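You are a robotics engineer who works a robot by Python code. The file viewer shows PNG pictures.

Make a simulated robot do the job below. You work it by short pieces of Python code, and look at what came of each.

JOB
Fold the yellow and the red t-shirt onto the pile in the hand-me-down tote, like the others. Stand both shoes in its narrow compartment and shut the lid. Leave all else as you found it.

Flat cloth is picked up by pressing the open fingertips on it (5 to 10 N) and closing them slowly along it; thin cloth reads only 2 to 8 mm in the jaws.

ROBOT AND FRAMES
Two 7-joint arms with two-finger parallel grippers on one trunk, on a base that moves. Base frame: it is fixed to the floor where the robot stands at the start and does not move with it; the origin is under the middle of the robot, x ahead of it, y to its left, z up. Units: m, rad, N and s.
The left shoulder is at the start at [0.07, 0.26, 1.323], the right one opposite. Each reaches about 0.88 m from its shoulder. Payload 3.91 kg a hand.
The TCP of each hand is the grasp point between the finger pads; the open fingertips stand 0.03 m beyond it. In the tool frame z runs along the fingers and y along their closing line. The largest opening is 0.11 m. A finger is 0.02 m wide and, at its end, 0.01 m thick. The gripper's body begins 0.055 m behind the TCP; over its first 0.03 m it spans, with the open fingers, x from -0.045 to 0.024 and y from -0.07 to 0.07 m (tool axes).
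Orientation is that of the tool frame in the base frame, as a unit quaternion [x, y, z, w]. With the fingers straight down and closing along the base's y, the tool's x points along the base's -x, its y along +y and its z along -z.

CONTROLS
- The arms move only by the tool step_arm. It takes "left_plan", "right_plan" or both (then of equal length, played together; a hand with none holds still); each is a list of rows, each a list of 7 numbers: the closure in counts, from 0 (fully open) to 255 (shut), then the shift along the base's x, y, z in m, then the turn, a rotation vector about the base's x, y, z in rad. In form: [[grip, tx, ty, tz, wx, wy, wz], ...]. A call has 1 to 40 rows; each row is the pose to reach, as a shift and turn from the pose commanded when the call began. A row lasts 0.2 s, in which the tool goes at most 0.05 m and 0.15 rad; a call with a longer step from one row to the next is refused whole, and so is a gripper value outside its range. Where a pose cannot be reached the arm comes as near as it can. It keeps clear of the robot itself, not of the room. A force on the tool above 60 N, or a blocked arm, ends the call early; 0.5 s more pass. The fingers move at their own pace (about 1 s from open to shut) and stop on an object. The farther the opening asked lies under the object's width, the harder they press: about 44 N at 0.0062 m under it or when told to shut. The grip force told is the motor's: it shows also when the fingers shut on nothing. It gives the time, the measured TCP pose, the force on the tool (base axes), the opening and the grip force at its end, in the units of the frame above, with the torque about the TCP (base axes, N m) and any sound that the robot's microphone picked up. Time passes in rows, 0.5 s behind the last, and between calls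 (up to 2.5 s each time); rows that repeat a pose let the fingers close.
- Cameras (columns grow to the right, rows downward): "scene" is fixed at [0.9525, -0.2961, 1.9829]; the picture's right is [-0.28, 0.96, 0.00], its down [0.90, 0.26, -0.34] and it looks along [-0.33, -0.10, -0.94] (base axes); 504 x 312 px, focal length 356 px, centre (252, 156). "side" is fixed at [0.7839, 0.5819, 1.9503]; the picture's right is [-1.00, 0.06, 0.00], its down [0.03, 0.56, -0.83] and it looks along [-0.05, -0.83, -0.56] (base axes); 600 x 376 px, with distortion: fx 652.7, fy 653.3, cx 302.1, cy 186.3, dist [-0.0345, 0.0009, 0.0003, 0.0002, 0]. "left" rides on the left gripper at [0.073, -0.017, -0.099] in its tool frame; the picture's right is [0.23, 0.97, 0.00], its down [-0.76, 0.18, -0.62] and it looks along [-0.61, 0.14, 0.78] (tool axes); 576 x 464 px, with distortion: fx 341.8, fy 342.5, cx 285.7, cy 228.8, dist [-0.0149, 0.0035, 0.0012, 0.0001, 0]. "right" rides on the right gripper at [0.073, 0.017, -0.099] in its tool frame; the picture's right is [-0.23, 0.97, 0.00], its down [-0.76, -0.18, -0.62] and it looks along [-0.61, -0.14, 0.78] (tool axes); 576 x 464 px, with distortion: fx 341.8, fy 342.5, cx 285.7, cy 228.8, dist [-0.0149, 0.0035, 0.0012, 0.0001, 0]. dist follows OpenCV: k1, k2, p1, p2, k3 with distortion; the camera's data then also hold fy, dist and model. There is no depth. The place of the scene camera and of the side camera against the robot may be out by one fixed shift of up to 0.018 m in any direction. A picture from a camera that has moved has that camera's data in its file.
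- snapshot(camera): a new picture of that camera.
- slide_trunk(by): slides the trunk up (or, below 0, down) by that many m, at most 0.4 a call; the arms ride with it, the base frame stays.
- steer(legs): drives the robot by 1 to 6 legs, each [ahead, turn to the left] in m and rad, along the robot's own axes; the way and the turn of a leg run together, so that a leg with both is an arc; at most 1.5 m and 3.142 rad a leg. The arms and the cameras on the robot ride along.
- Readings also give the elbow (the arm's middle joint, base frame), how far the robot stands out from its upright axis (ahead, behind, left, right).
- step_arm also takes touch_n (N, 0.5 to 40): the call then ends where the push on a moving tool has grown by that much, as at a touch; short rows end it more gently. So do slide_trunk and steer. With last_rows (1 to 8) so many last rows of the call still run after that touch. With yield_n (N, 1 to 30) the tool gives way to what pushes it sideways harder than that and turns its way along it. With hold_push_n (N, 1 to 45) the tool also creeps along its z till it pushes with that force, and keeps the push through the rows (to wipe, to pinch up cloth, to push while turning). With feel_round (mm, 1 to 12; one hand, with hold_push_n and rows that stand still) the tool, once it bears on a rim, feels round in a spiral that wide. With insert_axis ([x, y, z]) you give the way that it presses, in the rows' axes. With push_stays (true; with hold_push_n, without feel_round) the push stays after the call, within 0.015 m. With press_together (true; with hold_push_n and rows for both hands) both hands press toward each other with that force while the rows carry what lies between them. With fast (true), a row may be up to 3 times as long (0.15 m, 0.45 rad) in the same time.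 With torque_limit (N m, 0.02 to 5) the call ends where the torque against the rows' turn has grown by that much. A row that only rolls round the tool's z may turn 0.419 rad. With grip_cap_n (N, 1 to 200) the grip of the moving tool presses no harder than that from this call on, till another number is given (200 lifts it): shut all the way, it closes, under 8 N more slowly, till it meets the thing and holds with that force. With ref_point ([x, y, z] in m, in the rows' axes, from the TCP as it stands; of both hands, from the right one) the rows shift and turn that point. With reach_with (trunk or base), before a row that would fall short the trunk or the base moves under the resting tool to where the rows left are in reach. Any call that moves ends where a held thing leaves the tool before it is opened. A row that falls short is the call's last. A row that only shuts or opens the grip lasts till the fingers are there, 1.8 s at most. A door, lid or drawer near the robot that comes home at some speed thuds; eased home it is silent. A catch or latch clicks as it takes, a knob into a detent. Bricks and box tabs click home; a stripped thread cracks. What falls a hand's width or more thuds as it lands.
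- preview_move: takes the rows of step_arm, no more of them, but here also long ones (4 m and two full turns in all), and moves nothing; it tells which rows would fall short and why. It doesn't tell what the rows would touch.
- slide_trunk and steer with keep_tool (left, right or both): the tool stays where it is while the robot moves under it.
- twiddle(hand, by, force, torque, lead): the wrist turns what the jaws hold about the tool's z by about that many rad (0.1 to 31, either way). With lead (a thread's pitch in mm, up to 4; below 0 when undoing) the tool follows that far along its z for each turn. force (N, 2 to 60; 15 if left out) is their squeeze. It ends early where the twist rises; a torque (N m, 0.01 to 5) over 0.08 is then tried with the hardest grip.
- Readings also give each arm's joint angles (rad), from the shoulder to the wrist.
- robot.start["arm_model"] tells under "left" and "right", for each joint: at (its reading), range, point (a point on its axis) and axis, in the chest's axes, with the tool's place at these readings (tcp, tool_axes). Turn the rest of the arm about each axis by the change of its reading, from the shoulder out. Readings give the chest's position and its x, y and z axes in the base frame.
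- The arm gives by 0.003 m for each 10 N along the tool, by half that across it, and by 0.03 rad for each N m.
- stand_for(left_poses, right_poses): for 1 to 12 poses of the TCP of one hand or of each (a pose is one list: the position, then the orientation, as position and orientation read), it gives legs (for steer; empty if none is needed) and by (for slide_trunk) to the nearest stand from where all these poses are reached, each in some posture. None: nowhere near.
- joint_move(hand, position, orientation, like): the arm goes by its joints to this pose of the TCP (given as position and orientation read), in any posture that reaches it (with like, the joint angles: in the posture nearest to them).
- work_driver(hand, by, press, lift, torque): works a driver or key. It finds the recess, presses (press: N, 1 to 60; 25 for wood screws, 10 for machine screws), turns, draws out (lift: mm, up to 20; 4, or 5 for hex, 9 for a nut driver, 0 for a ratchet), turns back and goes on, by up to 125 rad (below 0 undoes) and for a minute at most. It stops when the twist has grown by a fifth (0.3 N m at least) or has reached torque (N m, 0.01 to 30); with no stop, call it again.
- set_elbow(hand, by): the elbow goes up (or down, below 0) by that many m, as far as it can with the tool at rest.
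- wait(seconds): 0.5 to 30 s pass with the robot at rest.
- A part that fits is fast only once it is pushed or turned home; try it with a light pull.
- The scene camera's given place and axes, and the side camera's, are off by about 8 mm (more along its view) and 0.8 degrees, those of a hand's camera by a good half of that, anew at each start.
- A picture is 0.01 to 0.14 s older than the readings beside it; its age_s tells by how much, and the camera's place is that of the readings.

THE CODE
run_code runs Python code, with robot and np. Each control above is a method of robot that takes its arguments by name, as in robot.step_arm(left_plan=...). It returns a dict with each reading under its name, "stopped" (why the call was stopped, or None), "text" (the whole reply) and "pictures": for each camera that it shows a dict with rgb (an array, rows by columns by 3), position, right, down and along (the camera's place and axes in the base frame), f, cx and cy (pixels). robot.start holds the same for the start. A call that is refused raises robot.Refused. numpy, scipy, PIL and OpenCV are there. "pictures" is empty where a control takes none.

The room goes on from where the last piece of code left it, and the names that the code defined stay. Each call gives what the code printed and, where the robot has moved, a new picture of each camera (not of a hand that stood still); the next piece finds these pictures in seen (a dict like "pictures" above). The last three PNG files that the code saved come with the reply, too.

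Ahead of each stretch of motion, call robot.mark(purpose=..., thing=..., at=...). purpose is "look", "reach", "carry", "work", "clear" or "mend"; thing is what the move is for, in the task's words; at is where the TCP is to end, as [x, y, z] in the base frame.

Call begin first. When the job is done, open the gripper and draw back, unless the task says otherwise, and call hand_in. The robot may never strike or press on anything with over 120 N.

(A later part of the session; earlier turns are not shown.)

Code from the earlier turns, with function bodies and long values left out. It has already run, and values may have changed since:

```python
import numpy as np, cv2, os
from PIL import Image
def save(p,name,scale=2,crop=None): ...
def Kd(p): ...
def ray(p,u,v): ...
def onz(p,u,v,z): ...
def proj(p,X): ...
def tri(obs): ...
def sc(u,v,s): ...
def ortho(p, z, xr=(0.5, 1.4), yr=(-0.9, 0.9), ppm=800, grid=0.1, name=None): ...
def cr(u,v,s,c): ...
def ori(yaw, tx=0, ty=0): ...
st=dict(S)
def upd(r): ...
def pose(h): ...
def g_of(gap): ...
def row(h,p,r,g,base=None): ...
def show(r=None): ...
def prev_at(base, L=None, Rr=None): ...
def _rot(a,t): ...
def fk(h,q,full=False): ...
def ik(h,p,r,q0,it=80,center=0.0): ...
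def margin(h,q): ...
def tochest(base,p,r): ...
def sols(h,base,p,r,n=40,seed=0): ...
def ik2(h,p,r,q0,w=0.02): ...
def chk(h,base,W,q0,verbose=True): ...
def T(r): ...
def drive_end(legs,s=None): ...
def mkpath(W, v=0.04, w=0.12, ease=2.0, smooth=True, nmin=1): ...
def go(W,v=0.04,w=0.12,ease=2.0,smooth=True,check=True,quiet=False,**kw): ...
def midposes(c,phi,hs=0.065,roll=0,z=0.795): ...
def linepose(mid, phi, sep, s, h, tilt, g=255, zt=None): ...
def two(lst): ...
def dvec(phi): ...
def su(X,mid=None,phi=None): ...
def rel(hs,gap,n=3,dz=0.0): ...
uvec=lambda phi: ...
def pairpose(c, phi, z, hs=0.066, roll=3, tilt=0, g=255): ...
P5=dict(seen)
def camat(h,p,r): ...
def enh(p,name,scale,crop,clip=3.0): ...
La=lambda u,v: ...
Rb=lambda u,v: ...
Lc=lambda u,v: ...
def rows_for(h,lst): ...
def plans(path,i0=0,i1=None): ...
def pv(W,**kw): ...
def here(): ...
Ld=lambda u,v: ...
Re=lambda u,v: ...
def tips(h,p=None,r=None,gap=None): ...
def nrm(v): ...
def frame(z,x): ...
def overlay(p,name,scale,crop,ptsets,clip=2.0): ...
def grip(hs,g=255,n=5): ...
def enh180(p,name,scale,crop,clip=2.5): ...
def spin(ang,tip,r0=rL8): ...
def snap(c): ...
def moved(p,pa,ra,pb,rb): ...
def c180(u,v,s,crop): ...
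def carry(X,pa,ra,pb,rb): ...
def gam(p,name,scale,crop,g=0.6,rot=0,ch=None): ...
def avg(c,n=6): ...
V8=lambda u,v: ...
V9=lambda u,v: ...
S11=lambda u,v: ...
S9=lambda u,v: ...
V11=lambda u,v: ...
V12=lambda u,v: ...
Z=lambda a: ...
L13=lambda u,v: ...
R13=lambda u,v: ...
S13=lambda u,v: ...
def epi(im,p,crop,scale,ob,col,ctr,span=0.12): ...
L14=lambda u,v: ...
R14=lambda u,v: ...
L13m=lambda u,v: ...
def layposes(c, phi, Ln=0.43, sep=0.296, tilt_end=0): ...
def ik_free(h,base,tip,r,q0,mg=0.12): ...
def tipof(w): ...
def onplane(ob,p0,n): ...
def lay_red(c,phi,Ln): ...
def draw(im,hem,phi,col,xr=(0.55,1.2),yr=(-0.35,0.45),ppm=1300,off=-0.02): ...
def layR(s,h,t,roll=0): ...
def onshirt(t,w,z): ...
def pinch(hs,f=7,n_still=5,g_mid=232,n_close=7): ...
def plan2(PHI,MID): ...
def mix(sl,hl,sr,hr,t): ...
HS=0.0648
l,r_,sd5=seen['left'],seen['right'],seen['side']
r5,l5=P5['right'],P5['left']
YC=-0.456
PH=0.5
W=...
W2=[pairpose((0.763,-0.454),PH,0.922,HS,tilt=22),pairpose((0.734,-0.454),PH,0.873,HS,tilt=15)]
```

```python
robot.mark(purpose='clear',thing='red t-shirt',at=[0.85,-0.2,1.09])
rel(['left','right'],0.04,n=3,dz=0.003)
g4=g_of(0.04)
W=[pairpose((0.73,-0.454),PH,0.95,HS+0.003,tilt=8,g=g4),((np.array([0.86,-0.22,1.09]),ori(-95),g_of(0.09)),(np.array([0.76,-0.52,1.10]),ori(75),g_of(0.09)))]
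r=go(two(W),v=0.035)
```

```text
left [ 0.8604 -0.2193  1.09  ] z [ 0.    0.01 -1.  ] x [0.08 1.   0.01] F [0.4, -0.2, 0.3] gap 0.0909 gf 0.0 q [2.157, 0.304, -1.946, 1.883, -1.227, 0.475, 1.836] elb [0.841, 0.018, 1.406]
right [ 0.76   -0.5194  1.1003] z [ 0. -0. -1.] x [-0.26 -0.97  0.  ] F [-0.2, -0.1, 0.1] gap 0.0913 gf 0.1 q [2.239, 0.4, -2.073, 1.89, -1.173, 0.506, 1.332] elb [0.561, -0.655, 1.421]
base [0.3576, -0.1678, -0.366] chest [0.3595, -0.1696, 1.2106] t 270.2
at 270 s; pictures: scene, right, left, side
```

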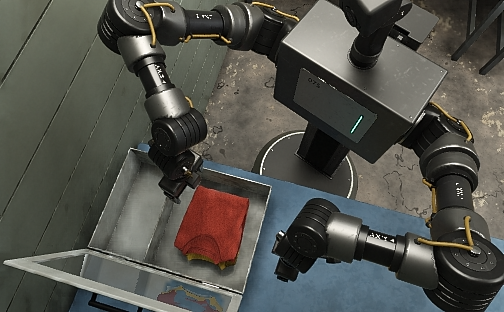

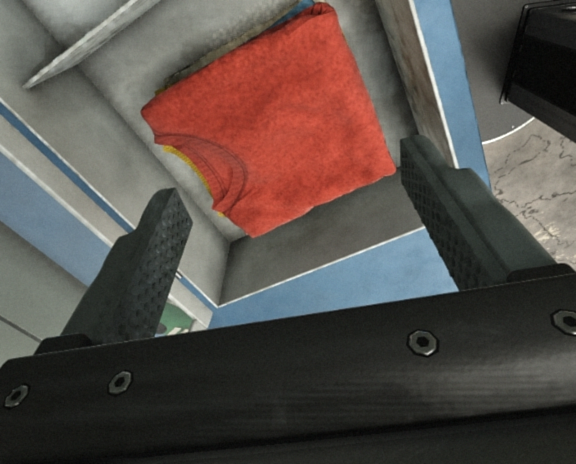

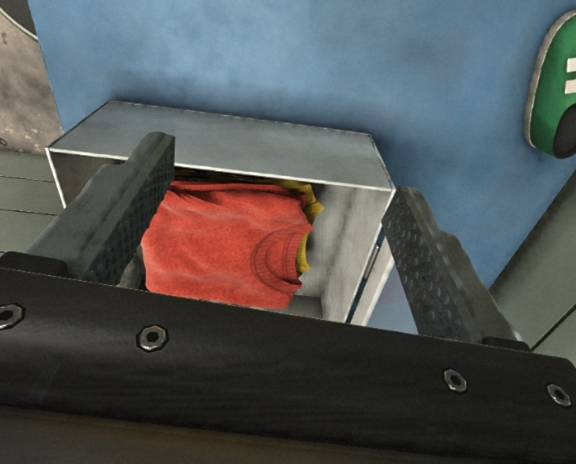

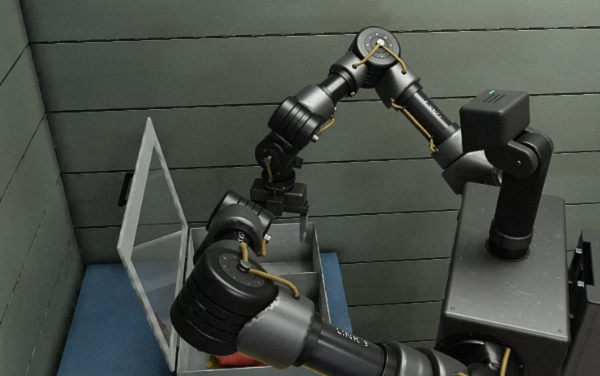

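```python
print(st.keys())
for k,v in st.items():
    if k not in ('text','pictures'): print(k,v)
S1=avg('scene',6); D1=avg('side',6)
save(S1,'s1',scale=2.5) if False else None
import inspect
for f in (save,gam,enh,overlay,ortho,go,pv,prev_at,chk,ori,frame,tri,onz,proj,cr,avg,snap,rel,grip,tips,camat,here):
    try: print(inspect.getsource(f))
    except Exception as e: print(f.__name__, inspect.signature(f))
```

```text
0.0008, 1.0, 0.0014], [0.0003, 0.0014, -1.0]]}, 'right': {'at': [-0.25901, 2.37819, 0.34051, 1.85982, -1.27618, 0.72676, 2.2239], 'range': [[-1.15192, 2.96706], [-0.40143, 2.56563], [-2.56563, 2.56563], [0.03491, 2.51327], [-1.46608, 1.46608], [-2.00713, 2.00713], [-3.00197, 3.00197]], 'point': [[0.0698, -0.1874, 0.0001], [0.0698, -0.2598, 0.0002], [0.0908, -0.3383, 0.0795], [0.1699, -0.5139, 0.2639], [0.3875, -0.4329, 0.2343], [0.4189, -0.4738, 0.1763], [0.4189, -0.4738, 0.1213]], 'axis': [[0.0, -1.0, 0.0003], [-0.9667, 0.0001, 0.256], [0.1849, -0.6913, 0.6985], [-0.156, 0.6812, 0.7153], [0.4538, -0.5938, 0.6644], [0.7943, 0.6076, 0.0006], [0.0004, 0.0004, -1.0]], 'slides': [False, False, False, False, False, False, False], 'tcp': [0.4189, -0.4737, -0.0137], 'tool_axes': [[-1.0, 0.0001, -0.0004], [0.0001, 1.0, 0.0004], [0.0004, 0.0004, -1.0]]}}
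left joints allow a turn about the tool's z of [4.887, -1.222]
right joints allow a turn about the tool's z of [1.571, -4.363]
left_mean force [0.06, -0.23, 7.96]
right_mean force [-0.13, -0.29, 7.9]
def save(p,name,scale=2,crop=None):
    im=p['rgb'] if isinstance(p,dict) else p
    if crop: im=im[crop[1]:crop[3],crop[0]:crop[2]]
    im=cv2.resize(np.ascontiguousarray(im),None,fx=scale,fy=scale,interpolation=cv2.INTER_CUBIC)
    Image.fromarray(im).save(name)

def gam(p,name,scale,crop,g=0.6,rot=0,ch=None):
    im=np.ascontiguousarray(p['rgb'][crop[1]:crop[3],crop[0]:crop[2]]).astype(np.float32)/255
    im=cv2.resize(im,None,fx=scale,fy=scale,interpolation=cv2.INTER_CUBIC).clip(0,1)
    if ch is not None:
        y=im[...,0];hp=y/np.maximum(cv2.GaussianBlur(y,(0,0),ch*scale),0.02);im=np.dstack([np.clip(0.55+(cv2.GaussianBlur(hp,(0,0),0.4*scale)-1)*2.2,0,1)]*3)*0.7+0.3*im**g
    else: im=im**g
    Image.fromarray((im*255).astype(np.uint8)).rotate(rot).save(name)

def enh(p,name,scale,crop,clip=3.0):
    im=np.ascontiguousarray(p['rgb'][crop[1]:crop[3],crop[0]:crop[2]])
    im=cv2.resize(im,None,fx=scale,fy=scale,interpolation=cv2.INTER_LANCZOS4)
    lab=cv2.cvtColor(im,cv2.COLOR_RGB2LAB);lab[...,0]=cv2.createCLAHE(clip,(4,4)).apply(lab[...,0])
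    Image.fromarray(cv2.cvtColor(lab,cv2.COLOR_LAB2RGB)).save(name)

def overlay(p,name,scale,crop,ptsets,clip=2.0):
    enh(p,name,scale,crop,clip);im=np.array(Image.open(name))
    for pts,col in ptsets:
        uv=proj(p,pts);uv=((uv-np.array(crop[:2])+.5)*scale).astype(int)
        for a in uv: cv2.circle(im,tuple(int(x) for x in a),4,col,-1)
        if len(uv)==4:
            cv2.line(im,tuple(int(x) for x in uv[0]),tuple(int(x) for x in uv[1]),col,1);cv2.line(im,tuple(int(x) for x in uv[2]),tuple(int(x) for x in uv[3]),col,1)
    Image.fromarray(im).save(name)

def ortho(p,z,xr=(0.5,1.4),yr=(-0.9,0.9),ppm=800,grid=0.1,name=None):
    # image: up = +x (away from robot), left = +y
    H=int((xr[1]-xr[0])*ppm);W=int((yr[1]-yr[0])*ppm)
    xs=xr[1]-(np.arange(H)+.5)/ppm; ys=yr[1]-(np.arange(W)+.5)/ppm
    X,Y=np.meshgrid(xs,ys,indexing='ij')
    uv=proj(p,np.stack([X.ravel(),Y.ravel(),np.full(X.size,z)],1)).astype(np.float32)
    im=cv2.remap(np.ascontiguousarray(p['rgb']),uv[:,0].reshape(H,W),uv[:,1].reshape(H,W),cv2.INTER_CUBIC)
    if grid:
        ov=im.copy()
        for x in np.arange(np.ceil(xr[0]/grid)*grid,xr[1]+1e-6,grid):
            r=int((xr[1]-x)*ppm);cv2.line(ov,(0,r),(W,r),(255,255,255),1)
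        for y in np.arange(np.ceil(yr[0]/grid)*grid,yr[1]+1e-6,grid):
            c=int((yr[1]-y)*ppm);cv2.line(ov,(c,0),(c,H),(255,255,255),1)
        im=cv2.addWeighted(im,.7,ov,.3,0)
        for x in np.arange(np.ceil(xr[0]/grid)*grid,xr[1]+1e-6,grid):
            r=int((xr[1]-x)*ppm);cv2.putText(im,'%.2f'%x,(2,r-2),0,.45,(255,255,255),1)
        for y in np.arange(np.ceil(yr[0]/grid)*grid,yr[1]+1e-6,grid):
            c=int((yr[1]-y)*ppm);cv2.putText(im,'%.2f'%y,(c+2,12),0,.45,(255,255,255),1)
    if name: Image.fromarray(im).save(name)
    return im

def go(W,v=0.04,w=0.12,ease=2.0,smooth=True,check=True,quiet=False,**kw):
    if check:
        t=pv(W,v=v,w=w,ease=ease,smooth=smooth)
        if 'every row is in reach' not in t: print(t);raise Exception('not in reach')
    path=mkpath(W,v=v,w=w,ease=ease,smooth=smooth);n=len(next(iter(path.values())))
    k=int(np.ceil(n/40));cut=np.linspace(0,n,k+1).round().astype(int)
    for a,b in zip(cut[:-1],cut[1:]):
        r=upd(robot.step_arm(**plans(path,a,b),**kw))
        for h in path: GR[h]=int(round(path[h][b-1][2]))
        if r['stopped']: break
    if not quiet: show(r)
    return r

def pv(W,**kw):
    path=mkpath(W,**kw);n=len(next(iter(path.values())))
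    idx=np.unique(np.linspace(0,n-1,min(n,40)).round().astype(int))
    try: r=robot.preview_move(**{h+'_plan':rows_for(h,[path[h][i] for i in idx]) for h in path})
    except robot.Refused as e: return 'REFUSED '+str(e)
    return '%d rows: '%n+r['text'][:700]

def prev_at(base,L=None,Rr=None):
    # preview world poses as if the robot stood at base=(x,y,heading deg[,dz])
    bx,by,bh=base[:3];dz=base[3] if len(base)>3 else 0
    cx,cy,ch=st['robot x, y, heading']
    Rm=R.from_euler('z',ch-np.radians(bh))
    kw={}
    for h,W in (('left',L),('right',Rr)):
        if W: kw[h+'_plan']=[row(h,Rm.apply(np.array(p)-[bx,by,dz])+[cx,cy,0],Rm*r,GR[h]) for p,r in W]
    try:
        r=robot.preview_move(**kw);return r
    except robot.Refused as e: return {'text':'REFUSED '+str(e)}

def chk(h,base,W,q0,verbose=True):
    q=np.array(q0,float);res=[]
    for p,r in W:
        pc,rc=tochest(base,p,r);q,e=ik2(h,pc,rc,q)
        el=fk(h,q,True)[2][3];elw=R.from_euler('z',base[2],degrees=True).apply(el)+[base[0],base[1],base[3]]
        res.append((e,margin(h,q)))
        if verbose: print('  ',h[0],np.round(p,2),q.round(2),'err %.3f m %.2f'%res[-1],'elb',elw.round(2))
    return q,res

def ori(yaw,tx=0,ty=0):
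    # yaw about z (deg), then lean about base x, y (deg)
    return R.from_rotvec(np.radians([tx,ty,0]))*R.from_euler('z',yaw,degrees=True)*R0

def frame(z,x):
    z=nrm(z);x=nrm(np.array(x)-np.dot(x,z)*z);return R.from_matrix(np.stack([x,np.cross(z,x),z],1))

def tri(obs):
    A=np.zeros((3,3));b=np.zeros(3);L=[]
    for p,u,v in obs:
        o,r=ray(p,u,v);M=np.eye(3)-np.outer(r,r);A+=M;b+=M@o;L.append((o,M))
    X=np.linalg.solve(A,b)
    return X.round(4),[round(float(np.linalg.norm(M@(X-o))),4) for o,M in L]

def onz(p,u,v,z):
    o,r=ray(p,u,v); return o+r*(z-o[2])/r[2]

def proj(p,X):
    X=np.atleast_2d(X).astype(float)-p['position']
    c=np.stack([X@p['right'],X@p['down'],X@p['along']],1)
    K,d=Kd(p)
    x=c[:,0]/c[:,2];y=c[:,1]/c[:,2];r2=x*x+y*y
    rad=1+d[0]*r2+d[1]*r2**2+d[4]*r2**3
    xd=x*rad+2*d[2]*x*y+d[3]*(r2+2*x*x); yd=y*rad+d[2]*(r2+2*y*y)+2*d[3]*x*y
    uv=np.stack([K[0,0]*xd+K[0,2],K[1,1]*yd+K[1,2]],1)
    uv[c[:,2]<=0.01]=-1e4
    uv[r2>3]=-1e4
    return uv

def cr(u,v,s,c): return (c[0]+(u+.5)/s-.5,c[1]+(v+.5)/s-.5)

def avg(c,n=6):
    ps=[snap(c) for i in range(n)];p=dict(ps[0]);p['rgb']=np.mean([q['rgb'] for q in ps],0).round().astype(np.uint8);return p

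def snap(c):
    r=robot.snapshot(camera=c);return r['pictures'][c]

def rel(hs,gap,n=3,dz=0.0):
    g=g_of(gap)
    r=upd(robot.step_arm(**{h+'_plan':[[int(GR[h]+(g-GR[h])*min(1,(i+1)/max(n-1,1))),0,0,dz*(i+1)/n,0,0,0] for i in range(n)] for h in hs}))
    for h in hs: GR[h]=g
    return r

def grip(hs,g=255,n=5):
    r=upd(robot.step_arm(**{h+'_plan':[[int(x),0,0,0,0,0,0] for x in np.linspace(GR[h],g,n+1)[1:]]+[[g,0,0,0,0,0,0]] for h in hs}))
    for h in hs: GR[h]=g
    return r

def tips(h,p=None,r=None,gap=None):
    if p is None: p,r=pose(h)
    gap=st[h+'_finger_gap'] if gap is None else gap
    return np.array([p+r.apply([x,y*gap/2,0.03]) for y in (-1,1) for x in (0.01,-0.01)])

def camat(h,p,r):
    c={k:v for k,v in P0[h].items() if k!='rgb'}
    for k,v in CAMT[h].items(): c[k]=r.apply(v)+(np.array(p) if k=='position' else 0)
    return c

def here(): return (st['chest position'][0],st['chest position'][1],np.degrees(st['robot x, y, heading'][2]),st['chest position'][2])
at 270 s; pictures: none, as the robot has not moved
```

```python
save(S1,'s1.png',2.5); save(D1,'d1.png',2.2)
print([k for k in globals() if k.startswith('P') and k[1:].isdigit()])
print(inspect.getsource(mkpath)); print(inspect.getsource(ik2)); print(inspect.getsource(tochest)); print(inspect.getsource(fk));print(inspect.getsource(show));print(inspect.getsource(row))
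```

```text
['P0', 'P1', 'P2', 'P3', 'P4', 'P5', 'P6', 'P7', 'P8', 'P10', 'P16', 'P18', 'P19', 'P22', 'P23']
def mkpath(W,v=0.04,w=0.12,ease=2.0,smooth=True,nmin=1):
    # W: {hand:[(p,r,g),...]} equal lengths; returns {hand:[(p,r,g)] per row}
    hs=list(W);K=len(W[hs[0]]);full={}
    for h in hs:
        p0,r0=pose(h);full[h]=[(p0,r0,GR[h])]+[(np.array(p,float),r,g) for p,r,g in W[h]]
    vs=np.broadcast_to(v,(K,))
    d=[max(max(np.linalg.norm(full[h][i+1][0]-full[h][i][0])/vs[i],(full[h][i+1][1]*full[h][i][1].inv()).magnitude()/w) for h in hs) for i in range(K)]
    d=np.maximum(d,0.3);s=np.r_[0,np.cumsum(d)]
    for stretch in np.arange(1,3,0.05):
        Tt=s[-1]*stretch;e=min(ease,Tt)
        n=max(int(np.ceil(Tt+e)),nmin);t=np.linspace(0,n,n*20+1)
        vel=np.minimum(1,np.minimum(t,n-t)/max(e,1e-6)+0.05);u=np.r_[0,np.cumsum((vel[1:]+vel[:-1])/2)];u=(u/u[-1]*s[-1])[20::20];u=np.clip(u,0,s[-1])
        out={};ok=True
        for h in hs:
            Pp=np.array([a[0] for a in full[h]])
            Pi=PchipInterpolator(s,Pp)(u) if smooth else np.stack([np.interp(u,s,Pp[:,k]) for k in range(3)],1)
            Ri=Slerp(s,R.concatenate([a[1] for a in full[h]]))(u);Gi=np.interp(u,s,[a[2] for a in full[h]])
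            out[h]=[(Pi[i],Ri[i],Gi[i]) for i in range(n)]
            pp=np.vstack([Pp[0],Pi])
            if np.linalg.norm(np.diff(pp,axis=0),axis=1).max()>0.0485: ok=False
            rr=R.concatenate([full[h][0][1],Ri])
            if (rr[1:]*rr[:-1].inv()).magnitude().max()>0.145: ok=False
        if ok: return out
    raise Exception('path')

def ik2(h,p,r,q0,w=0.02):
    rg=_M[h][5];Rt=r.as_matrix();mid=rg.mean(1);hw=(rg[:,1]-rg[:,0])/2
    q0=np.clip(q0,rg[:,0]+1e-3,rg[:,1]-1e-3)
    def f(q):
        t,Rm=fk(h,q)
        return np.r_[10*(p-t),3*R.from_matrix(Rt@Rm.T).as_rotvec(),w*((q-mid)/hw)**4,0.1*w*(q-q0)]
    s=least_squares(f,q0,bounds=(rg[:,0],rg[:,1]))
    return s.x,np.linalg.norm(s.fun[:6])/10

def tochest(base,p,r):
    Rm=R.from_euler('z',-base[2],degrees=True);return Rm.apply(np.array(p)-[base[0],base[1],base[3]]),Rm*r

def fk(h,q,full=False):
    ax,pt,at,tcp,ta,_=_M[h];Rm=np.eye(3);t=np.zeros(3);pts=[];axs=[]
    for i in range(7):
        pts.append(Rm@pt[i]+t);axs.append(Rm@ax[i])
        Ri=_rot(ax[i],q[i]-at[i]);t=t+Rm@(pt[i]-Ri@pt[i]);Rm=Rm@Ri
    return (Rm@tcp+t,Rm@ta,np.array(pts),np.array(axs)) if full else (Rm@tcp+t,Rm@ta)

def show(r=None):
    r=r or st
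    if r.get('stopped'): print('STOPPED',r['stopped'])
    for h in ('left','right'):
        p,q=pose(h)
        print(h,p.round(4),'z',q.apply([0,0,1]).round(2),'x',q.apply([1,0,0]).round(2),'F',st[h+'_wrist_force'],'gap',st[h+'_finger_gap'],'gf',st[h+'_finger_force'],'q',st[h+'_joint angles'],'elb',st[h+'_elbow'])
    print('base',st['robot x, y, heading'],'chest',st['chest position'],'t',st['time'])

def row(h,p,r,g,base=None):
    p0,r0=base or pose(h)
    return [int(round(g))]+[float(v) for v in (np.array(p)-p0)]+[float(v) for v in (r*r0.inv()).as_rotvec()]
at 270 s; pictures: s1.png, d1.png
```

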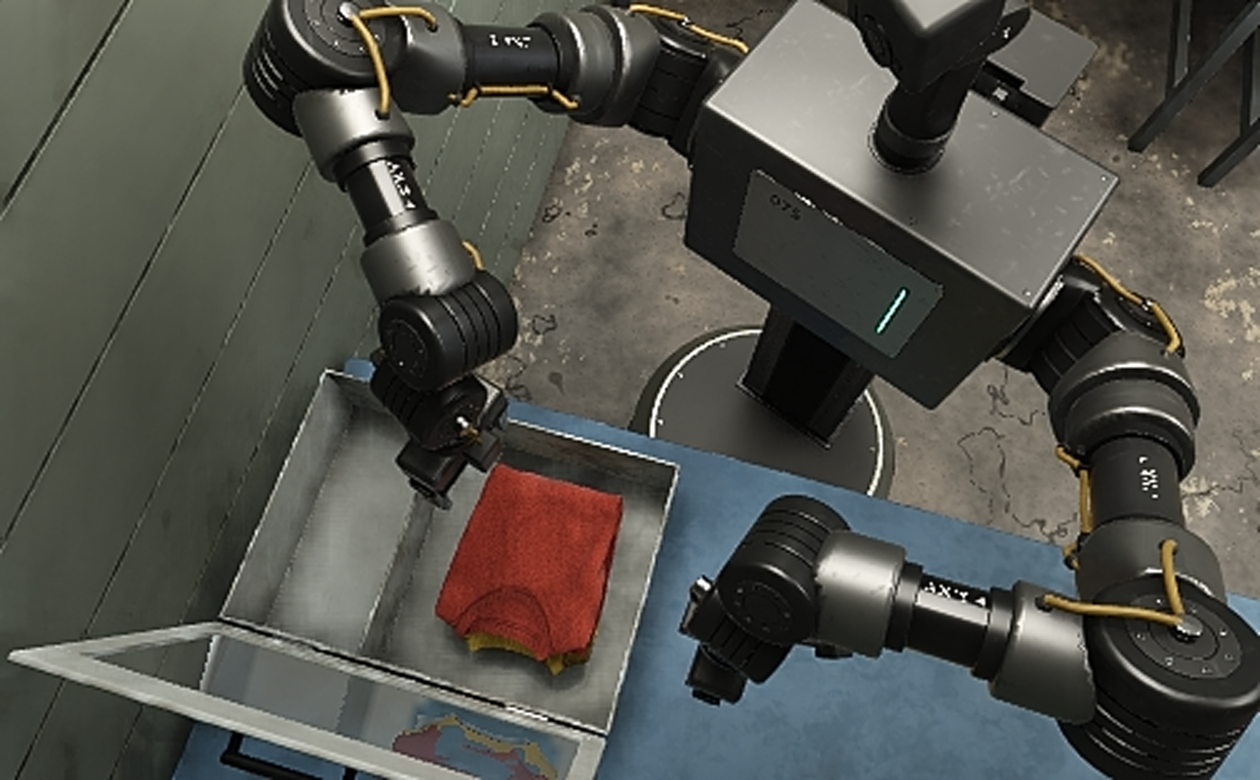

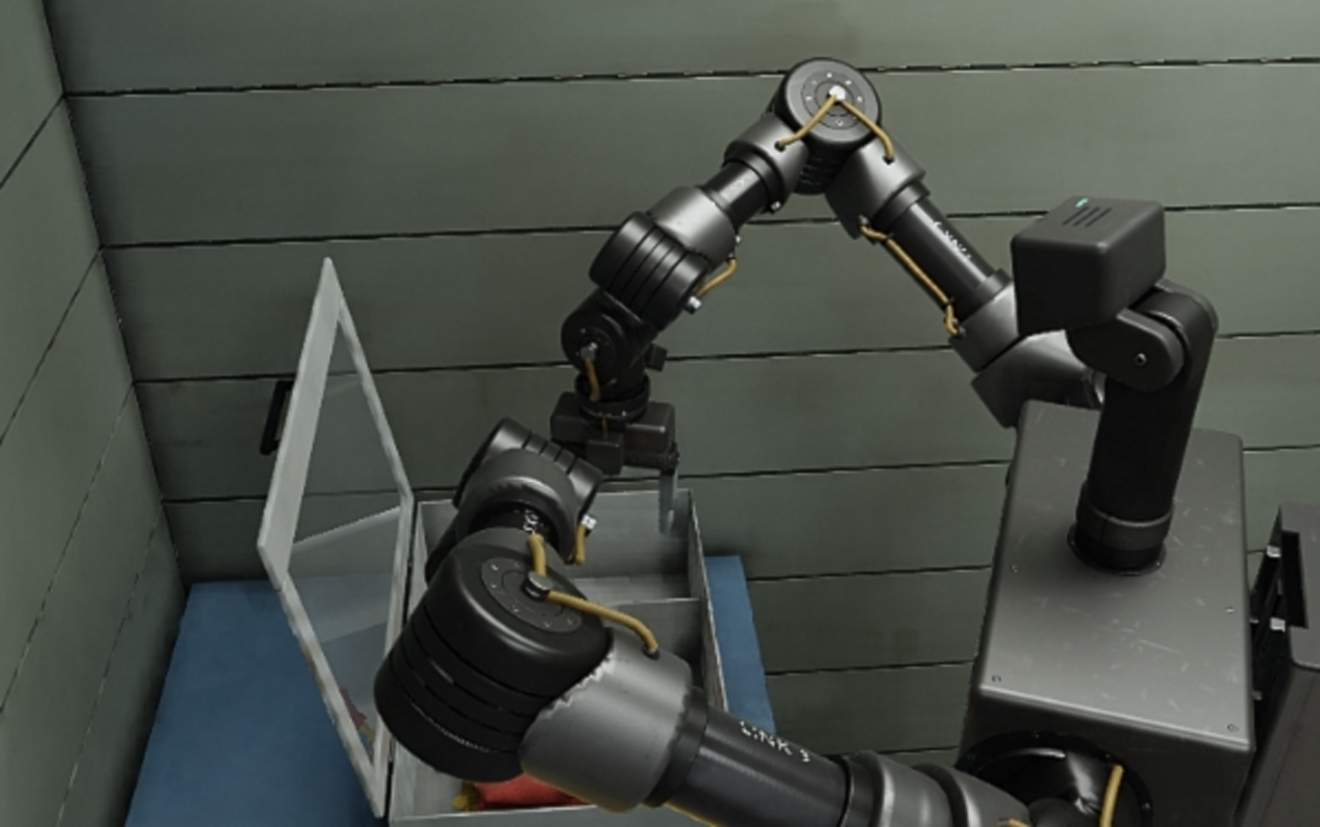

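```python
def allpics():
    out=[]
    for k,v in list(globals().items()):
        if k.startswith('_'): continue
        if isinstance(v,dict) and 'rgb' in v and 'position' in v: out.append((k,v))
        elif isinstance(v,dict):
            for c,p in v.items():
                if isinstance(p,dict) and 'rgb' in p and 'position' in p: out.append((k+':'+str(c),p))
    return out
AP=allpics();print(len(AP))
for nm,X in (('sh1',[0.68,0.27,0.79]),('sh2',[1.20,-0.19,0.79]),('hd',[1.09,-0.55,1.19])):
    L=[]
    for k,p in AP:
        uv=proj(p,X)[0];H,W=p['rgb'].shape[:2]
        if 0<uv[0]<W and 0<uv[1]<H: L.append((k,uv.round().astype(int).tolist(),round(float(np.linalg.norm(np.array(X)-p['position'])),2)))
    print(nm,L)
```

```text
104
sh1 [('seen:scene', [442, 251], 1.35), ('seen:right', [479, 370], 0.95), ('p', [335, 354], 0.6), ('P0:scene', [442, 251], 1.35), ('P0:left', [446, 186], 0.71), ('sn', [442, 251], 1.35), ('lf', [446, 186], 0.71), ('P1:scene', [442, 251], 1.35), ('P1:right', [246, 324], 0.63), ('P1:left', [449, 76], 0.42), ('P2:scene', [442, 251], 1.35), ('P2:right', [419, 319], 0.66), ('r_', [422, 341], 0.99), ('P3:scene', [442, 251], 1.35), ('P3:right', [326, 350], 0.59), ('P4:scene', [442, 251], 1.35), ('P4:right', [425, 343], 0.99), ('P5:scene', [442, 251], 1.35), ('P5:right', [447, 372], 0.93), ('P6:scene', [442, 251], 1.35), ('P6:right', [405, 22], 0.4), ('P7:scene', [442, 251], 1.35), ('P7:left', [506, 379], 0.25), ('l7', [506, 379], 0.25), ('P8:scene', [442, 251], 1.35), ('s9', [442, 251], 1.35), ('s8m', [399, 252], 1.29), ('P10:scene', [442, 251], 1.35), ('P10:left', [128, 68], 0.74), ('s9m', [413, 243], 1.31), ('s11', [442, 251], 1.35), ('r13', [415, 145], 0.79), ('s13', [442, 251], 1.35), ('r14', [257, 104], 0.8), ('s14', [442, 251], 1.35), ('P16:scene',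 [442, 251], 1.35), ('P16:right', [387, 189], 0.73), ('s16', [442, 251], 1.35), ('s17', [442, 251], 1.35), ('r17', [388, 198], 0.74), ('P18:scene', [442, 251], 1.35), ('P19:right', [226, 372], 0.71), ('P19:scene', [442, 251], 1.35), ('s20', [442, 251], 1.35), ('P22:scene', [442, 251], 1.35), ('P22:right', [335, 354], 0.6), ('P23:scene', [442, 251], 1.35), ('P23:right', [422, 341], 0.99), ('r5', [447, 372], 0.93), ('S1', [442, 251], 1.35)]
sh2 [('seen:right', [167, 326], 0.74), ('P0:right', [446, 306], 1.09), ('P0:left', [183, 319], 0.96), ('lf', [183, 319], 0.96), ('rt', [446, 306], 1.09), ('P2:left', [443, 332], 0.71), ('r_', [163, 224], 0.74), ('P3:left', [339, 367], 0.64), ('P4:right', [165, 232], 0.75), ('P5:right', [137, 311], 0.73), ('P8:left', [286, 193], 0.96), ('r8m', [185, 74], 1.05), ('l13', [383, 43], 0.88), ('l13m', [211, 5], 0.9), ('P16:right', [9, 72], 0.76), ('P16:left', [461, 219], 0.83), ('r17', [19, 87], 0.76), ('l17', [455, 228], 0.84), ('P18:right', [90, 326], 0.31), ('P18:left', [418, 344], 0.36), ('P19:left', [285, 371], 0.7), ('P22:left', [315, 372], 0.64), ('P23:right', [163, 224], 0.74), ('r5', [137, 311], 0.73)]
hd [('seen:side', [122, 189], 1.4), ('P0:side', [122, 189], 1.4), ('sd', [122, 189], 1.4), ('P1:side', [122, 189], 1.4), ('P2:side', [122, 189], 1.4), ('l', [536, 413], 0.4), ('P3:side', [122, 189], 1.4), ('P4:left', [553, 406], 0.39), ('P4:side', [122, 189], 1.4), ('sd4', [122, 189], 1.4), ('P5:side', [122, 189], 1.4), ('P6:side', [122, 189], 1.4), ('P7:side', [122, 189], 1.4), ('P8:left', [272, 404], 0.96), ('P8:side', [122, 189], 1.4), ('r8m', [99, 241], 1.16), ('P10:side', [122, 189], 1.4), ('l13', [239, 186], 1.08), ('l14', [312, 118], 0.94), ('l15', [378, 165], 0.81), ('P16:side', [122, 189], 1.4), ('P18:side', [122, 189], 1.4), ('P22:side',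 [122, 189], 1.4), ('P23:left', [536, 413], 0.4), ('P23:side', [122, 189], 1.4), ('sd5', [122, 189], 1.4), ('D1', [122, 189], 1.4)]
at 270 s; pictures: none, as the robot has not moved
```

```python
APd=dict(AP)
def sheet(keys,X,name,half=0.13,size=420,g=0.75,cols=3):
    tiles=[];info={}
    for k in keys:
        p=APd[k];uv=proj(p,X)[0];d=np.dot(np.array(X)-p['position'],p['along']);r=p['f']*half/d
        s=size/(2*r)
        M=np.array([[s,0,size/2-s*uv[0]],[0,s,size/2-s*uv[1]]])
        im=cv2.warpAffine(np.ascontiguousarray(p['rgb']),M,(size,size),flags=cv2.INTER_CUBIC)
        im=((im/255.)**g*255).astype(np.uint8);cv2.putText(im,k,(4,14),0,.5,(255,255,0),1);tiles.append(im);info[k]=(uv,s)
    while len(tiles)%cols: tiles.append(np.zeros_like(tiles[0]))
    Image.fromarray(np.vstack([np.hstack(tiles[i:i+cols]) for i in range(0,len(tiles),cols)])).save(name)
    return info
i1=sheet(['P7:left','P6:right','P1:left','P1:right','P3:right','P2:right','sn','P22:right','P16:right'],[0.68,0.27,0.79],'a.png')
i2=sheet(['P18:right','P18:left','P3:left','P22:left','P2:left','P19:left','P4:right','P5:right','seen:right'],[1.20,-0.19,0.79],'b.png')
```

```text
at 270 s; pictures: a.png, b.png
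```

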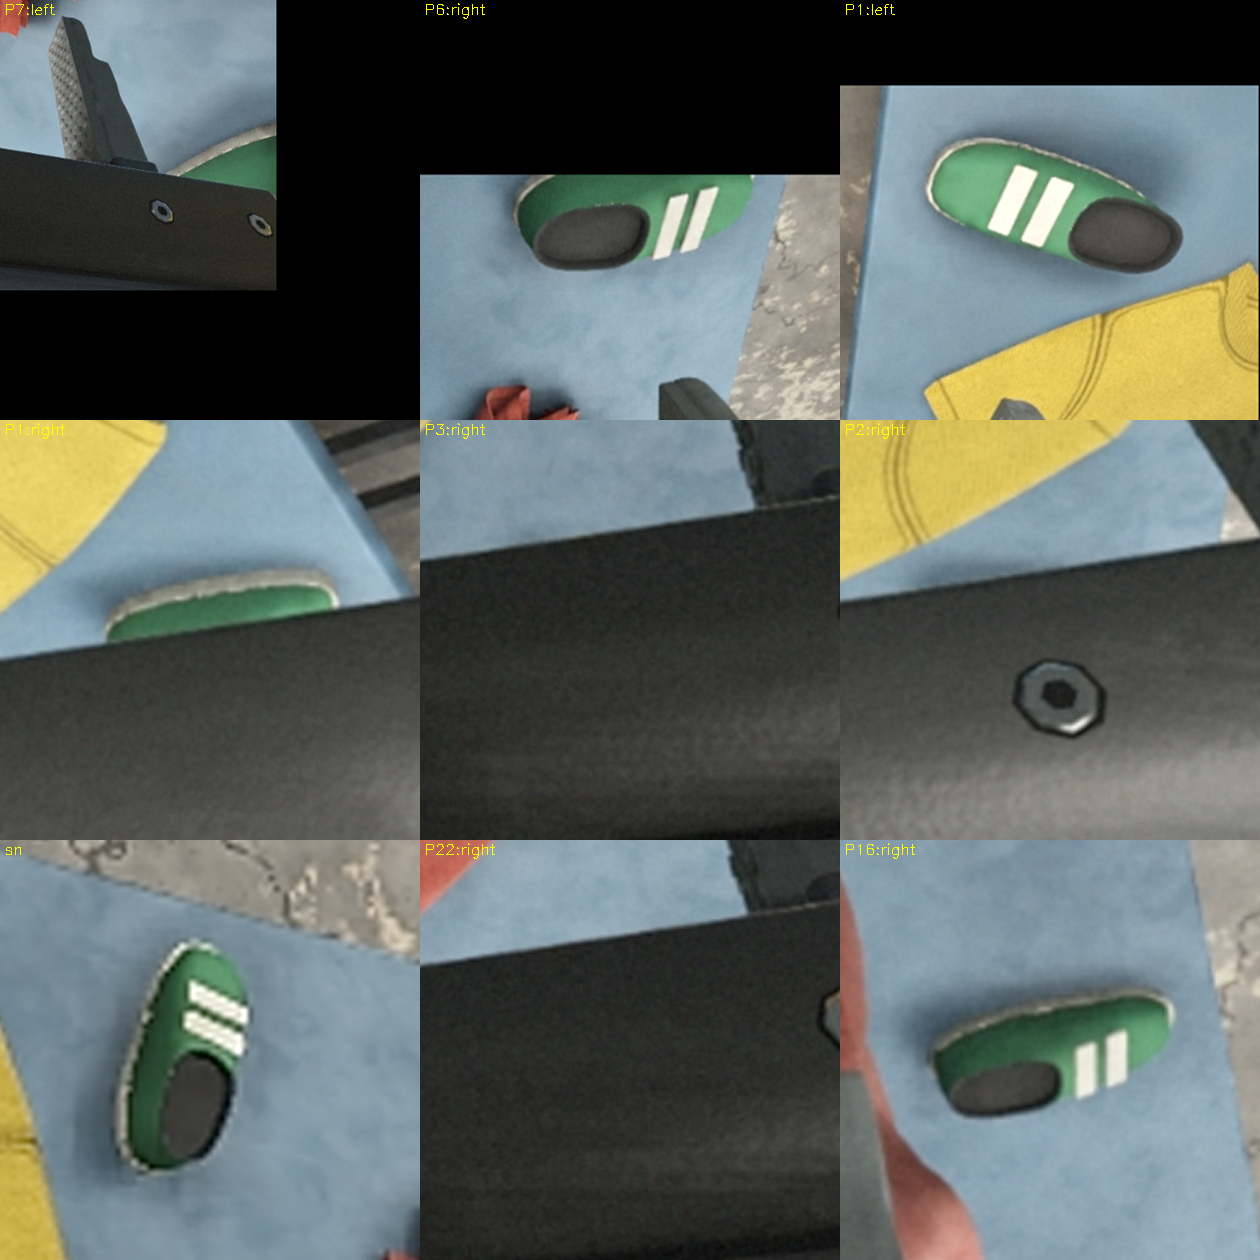

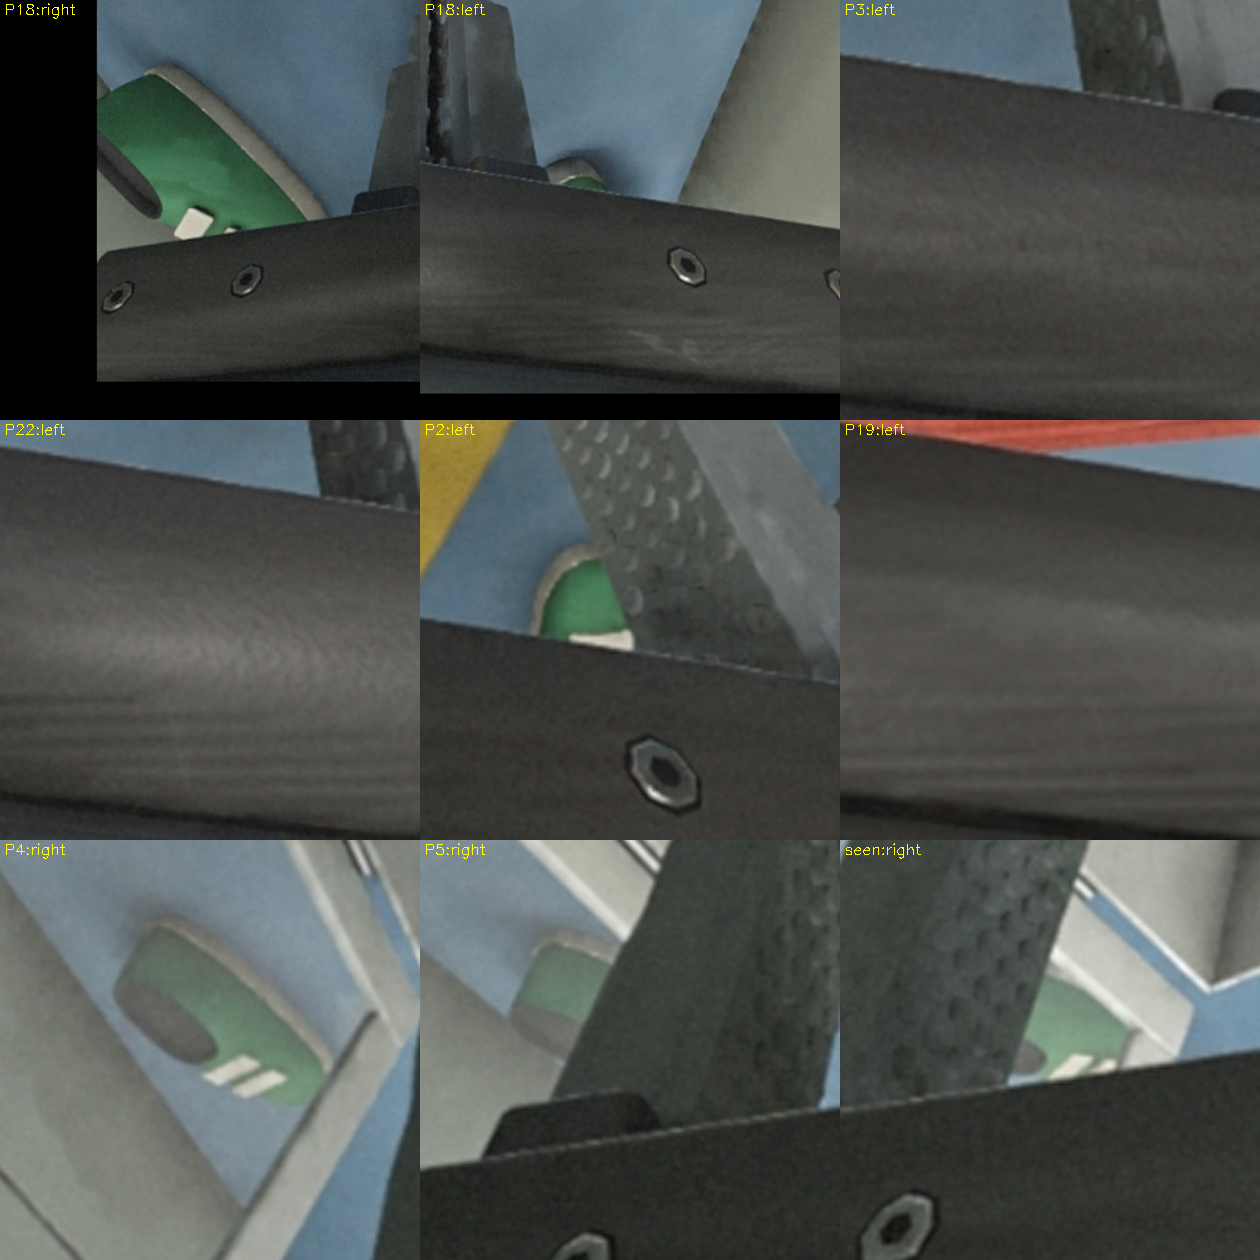

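```python
def fromsheet(info,keys,k,u,v,size=420,cols=3):
    i=keys.index(k);u-=size*(i%cols);v-=size*(i//cols);uv,s=info[k]
    return (APd[k],uv[0]+(u-size/2)/s,uv[1]+(v-size/2)/s)
K1=['P7:left','P6:right','P1:left','P1:right','P3:right','P2:right','sn','P22:right','P16:right']
F1=lambda k,u,v: fromsheet(i1,K1,k,u,v)
print('stripe rear centre',tri([F1('P1:left',1048,212),F1('P6:right',670,227),F1('P16:right',1086,1070)]))
print('stripe front centre',tri([F1('P1:left',1013,200),F1('P6:right',700,220),F1('P16:right',1117,1058)]))
print('open centre',tri([F1('P1:left',1125,235),F1('P6:right',591,237),F1('P16:right',1005,1090)]))
print('open rear',tri([F1('P1:left',1182,240),F1('P6:right',533,245),F1('P16:right',948,1098)]))
print('open front',tri([F1('P1:left',1069,232),F1('P6:right',649,229),F1('P16:right',1062,1082)]))
ortho(APd['P1:left'],0.768,(0.58,0.80),(0.16,0.38),2600,0.02,'a.png')
K2=['P0:right','P0:left','P16:left','l17','P8:left','l13','r8m','r17','P23:right']
i2b=sheet(K2,[1.20,-0.19,0.79],'b.png')
L=snap('left');Rr_=snap('right')
Image.fromarray(np.hstack([L['rgb'],Rr_['rgb']])).save('c.png')
```

```text
stripe rear centre (array([0.6651, 0.2735, 0.8165]), [0.0023, 0.0025, 0.0002])
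stripe front centre (array([0.6453, 0.2772, 0.8101]), [0.0024, 0.0024, 0.0003])
open centre (array([0.713 , 0.265 , 0.8212]), [0.0019, 0.0027, 0.0009])
open rear (array([0.7475, 0.2623, 0.818 ]), [0.0045, 0.0032, 0.0018])
open front (array([0.6796, 0.2669, 0.8254]), [0.0009, 0.0025, 0.003])
at 270 s; pictures: a.png, b.png, c.png
```

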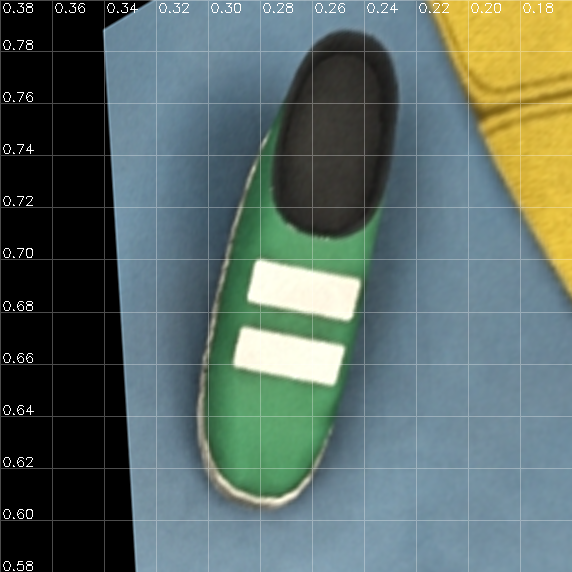

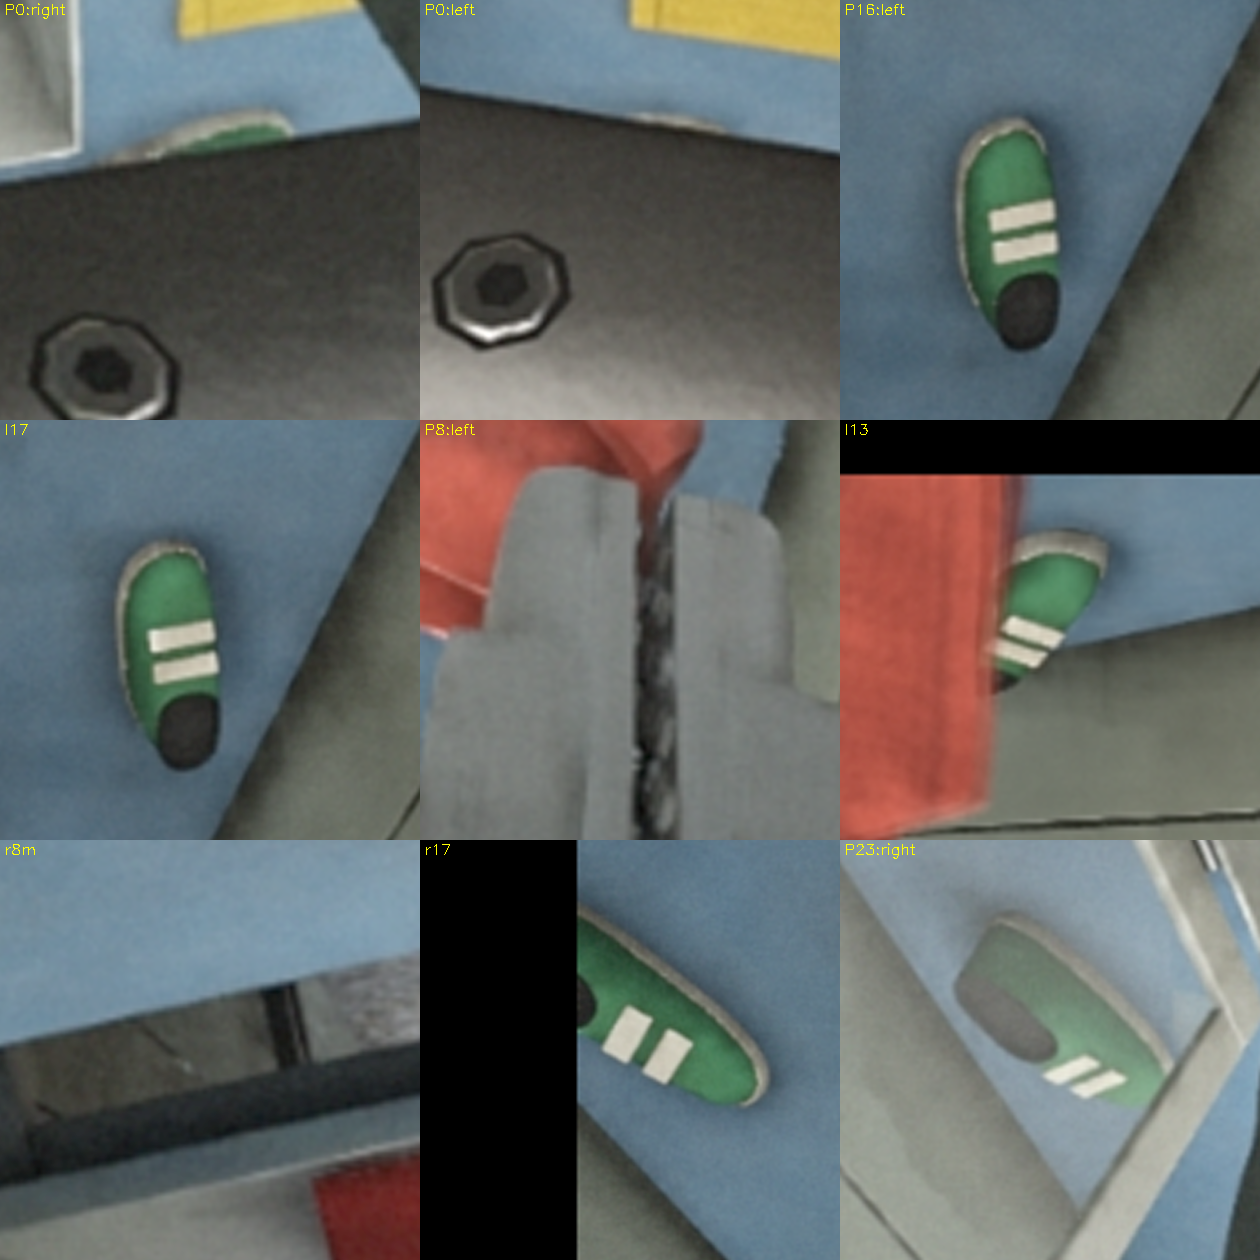

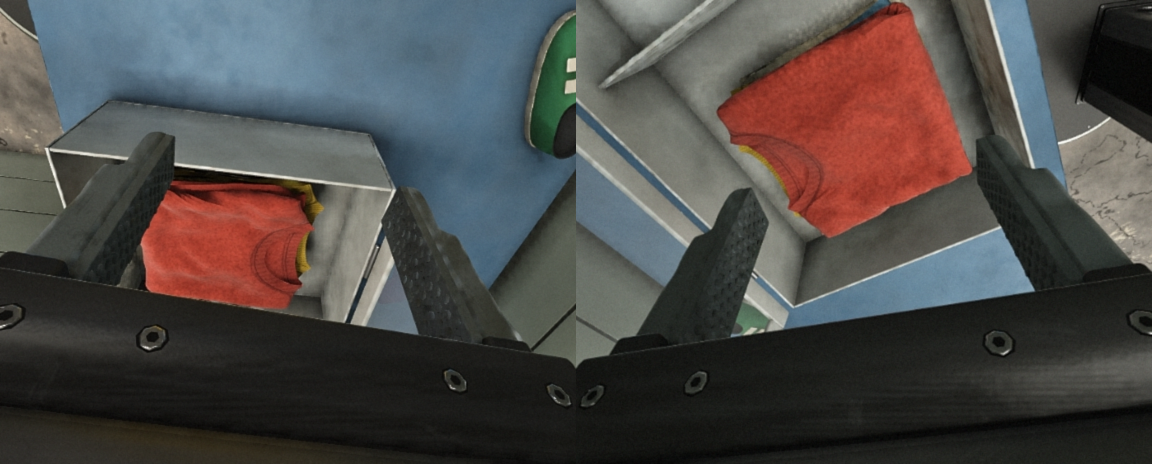

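```python
F2=lambda k,u,v: fromsheet(i2b,K2,k,u,v)
print('stripe front',tri([F2('P16:left',1023,215),F2('l17',182,636),F2('r17',669,1057),F2('P23:right',1099,1084)]))
print('stripe rear',tri([F2('P16:left',1026,247),F2('l17',186,667),F2('r17',629,1035),F2('P23:right',1072,1070)]))
print('open',tri([F2('P16:left',1028,311),F2('l17',189,731),F2('P23:right',1005,1020)]))
a=ortho(L,0.766,(1.10,1.32),(-0.30,-0.08),2600,0.02)
b=ortho(APd['l17'],0.766,(1.10,1.32),(-0.30,-0.08),2600,0.02)
c=ortho(APd['r17'],0.766,(1.10,1.32),(-0.30,-0.08),2600,0.02)
d=ortho(APd['P18:right'],0.766,(1.10,1.32),(-0.30,-0.08),2600,0.02)
Image.fromarray(np.vstack([np.hstack([a,b]),np.hstack([c,d])])).save('a.png')
K3=['D1','l13','l14','l15','r8m','P8:left']
i3=sheet(K3,[1.09,-0.55,1.19],'b.png',half=0.2)
gam(S1,'c.png',6,(40,240,250,312),0.6)
```

```text
stripe front (array([ 1.1668, -0.1772,  0.8121]), [0.0028, 0.0027, 0.0023, 0.0032])
stripe rear (array([ 1.1733, -0.1959,  0.8187]), [0.0026, 0.0027, 0.0022, 0.003])
open (array([ 1.1906, -0.2425,  0.8247]), [0.0011, 0.0017, 0.0029])
at 270 s; pictures: a.png, b.png, c.png
```

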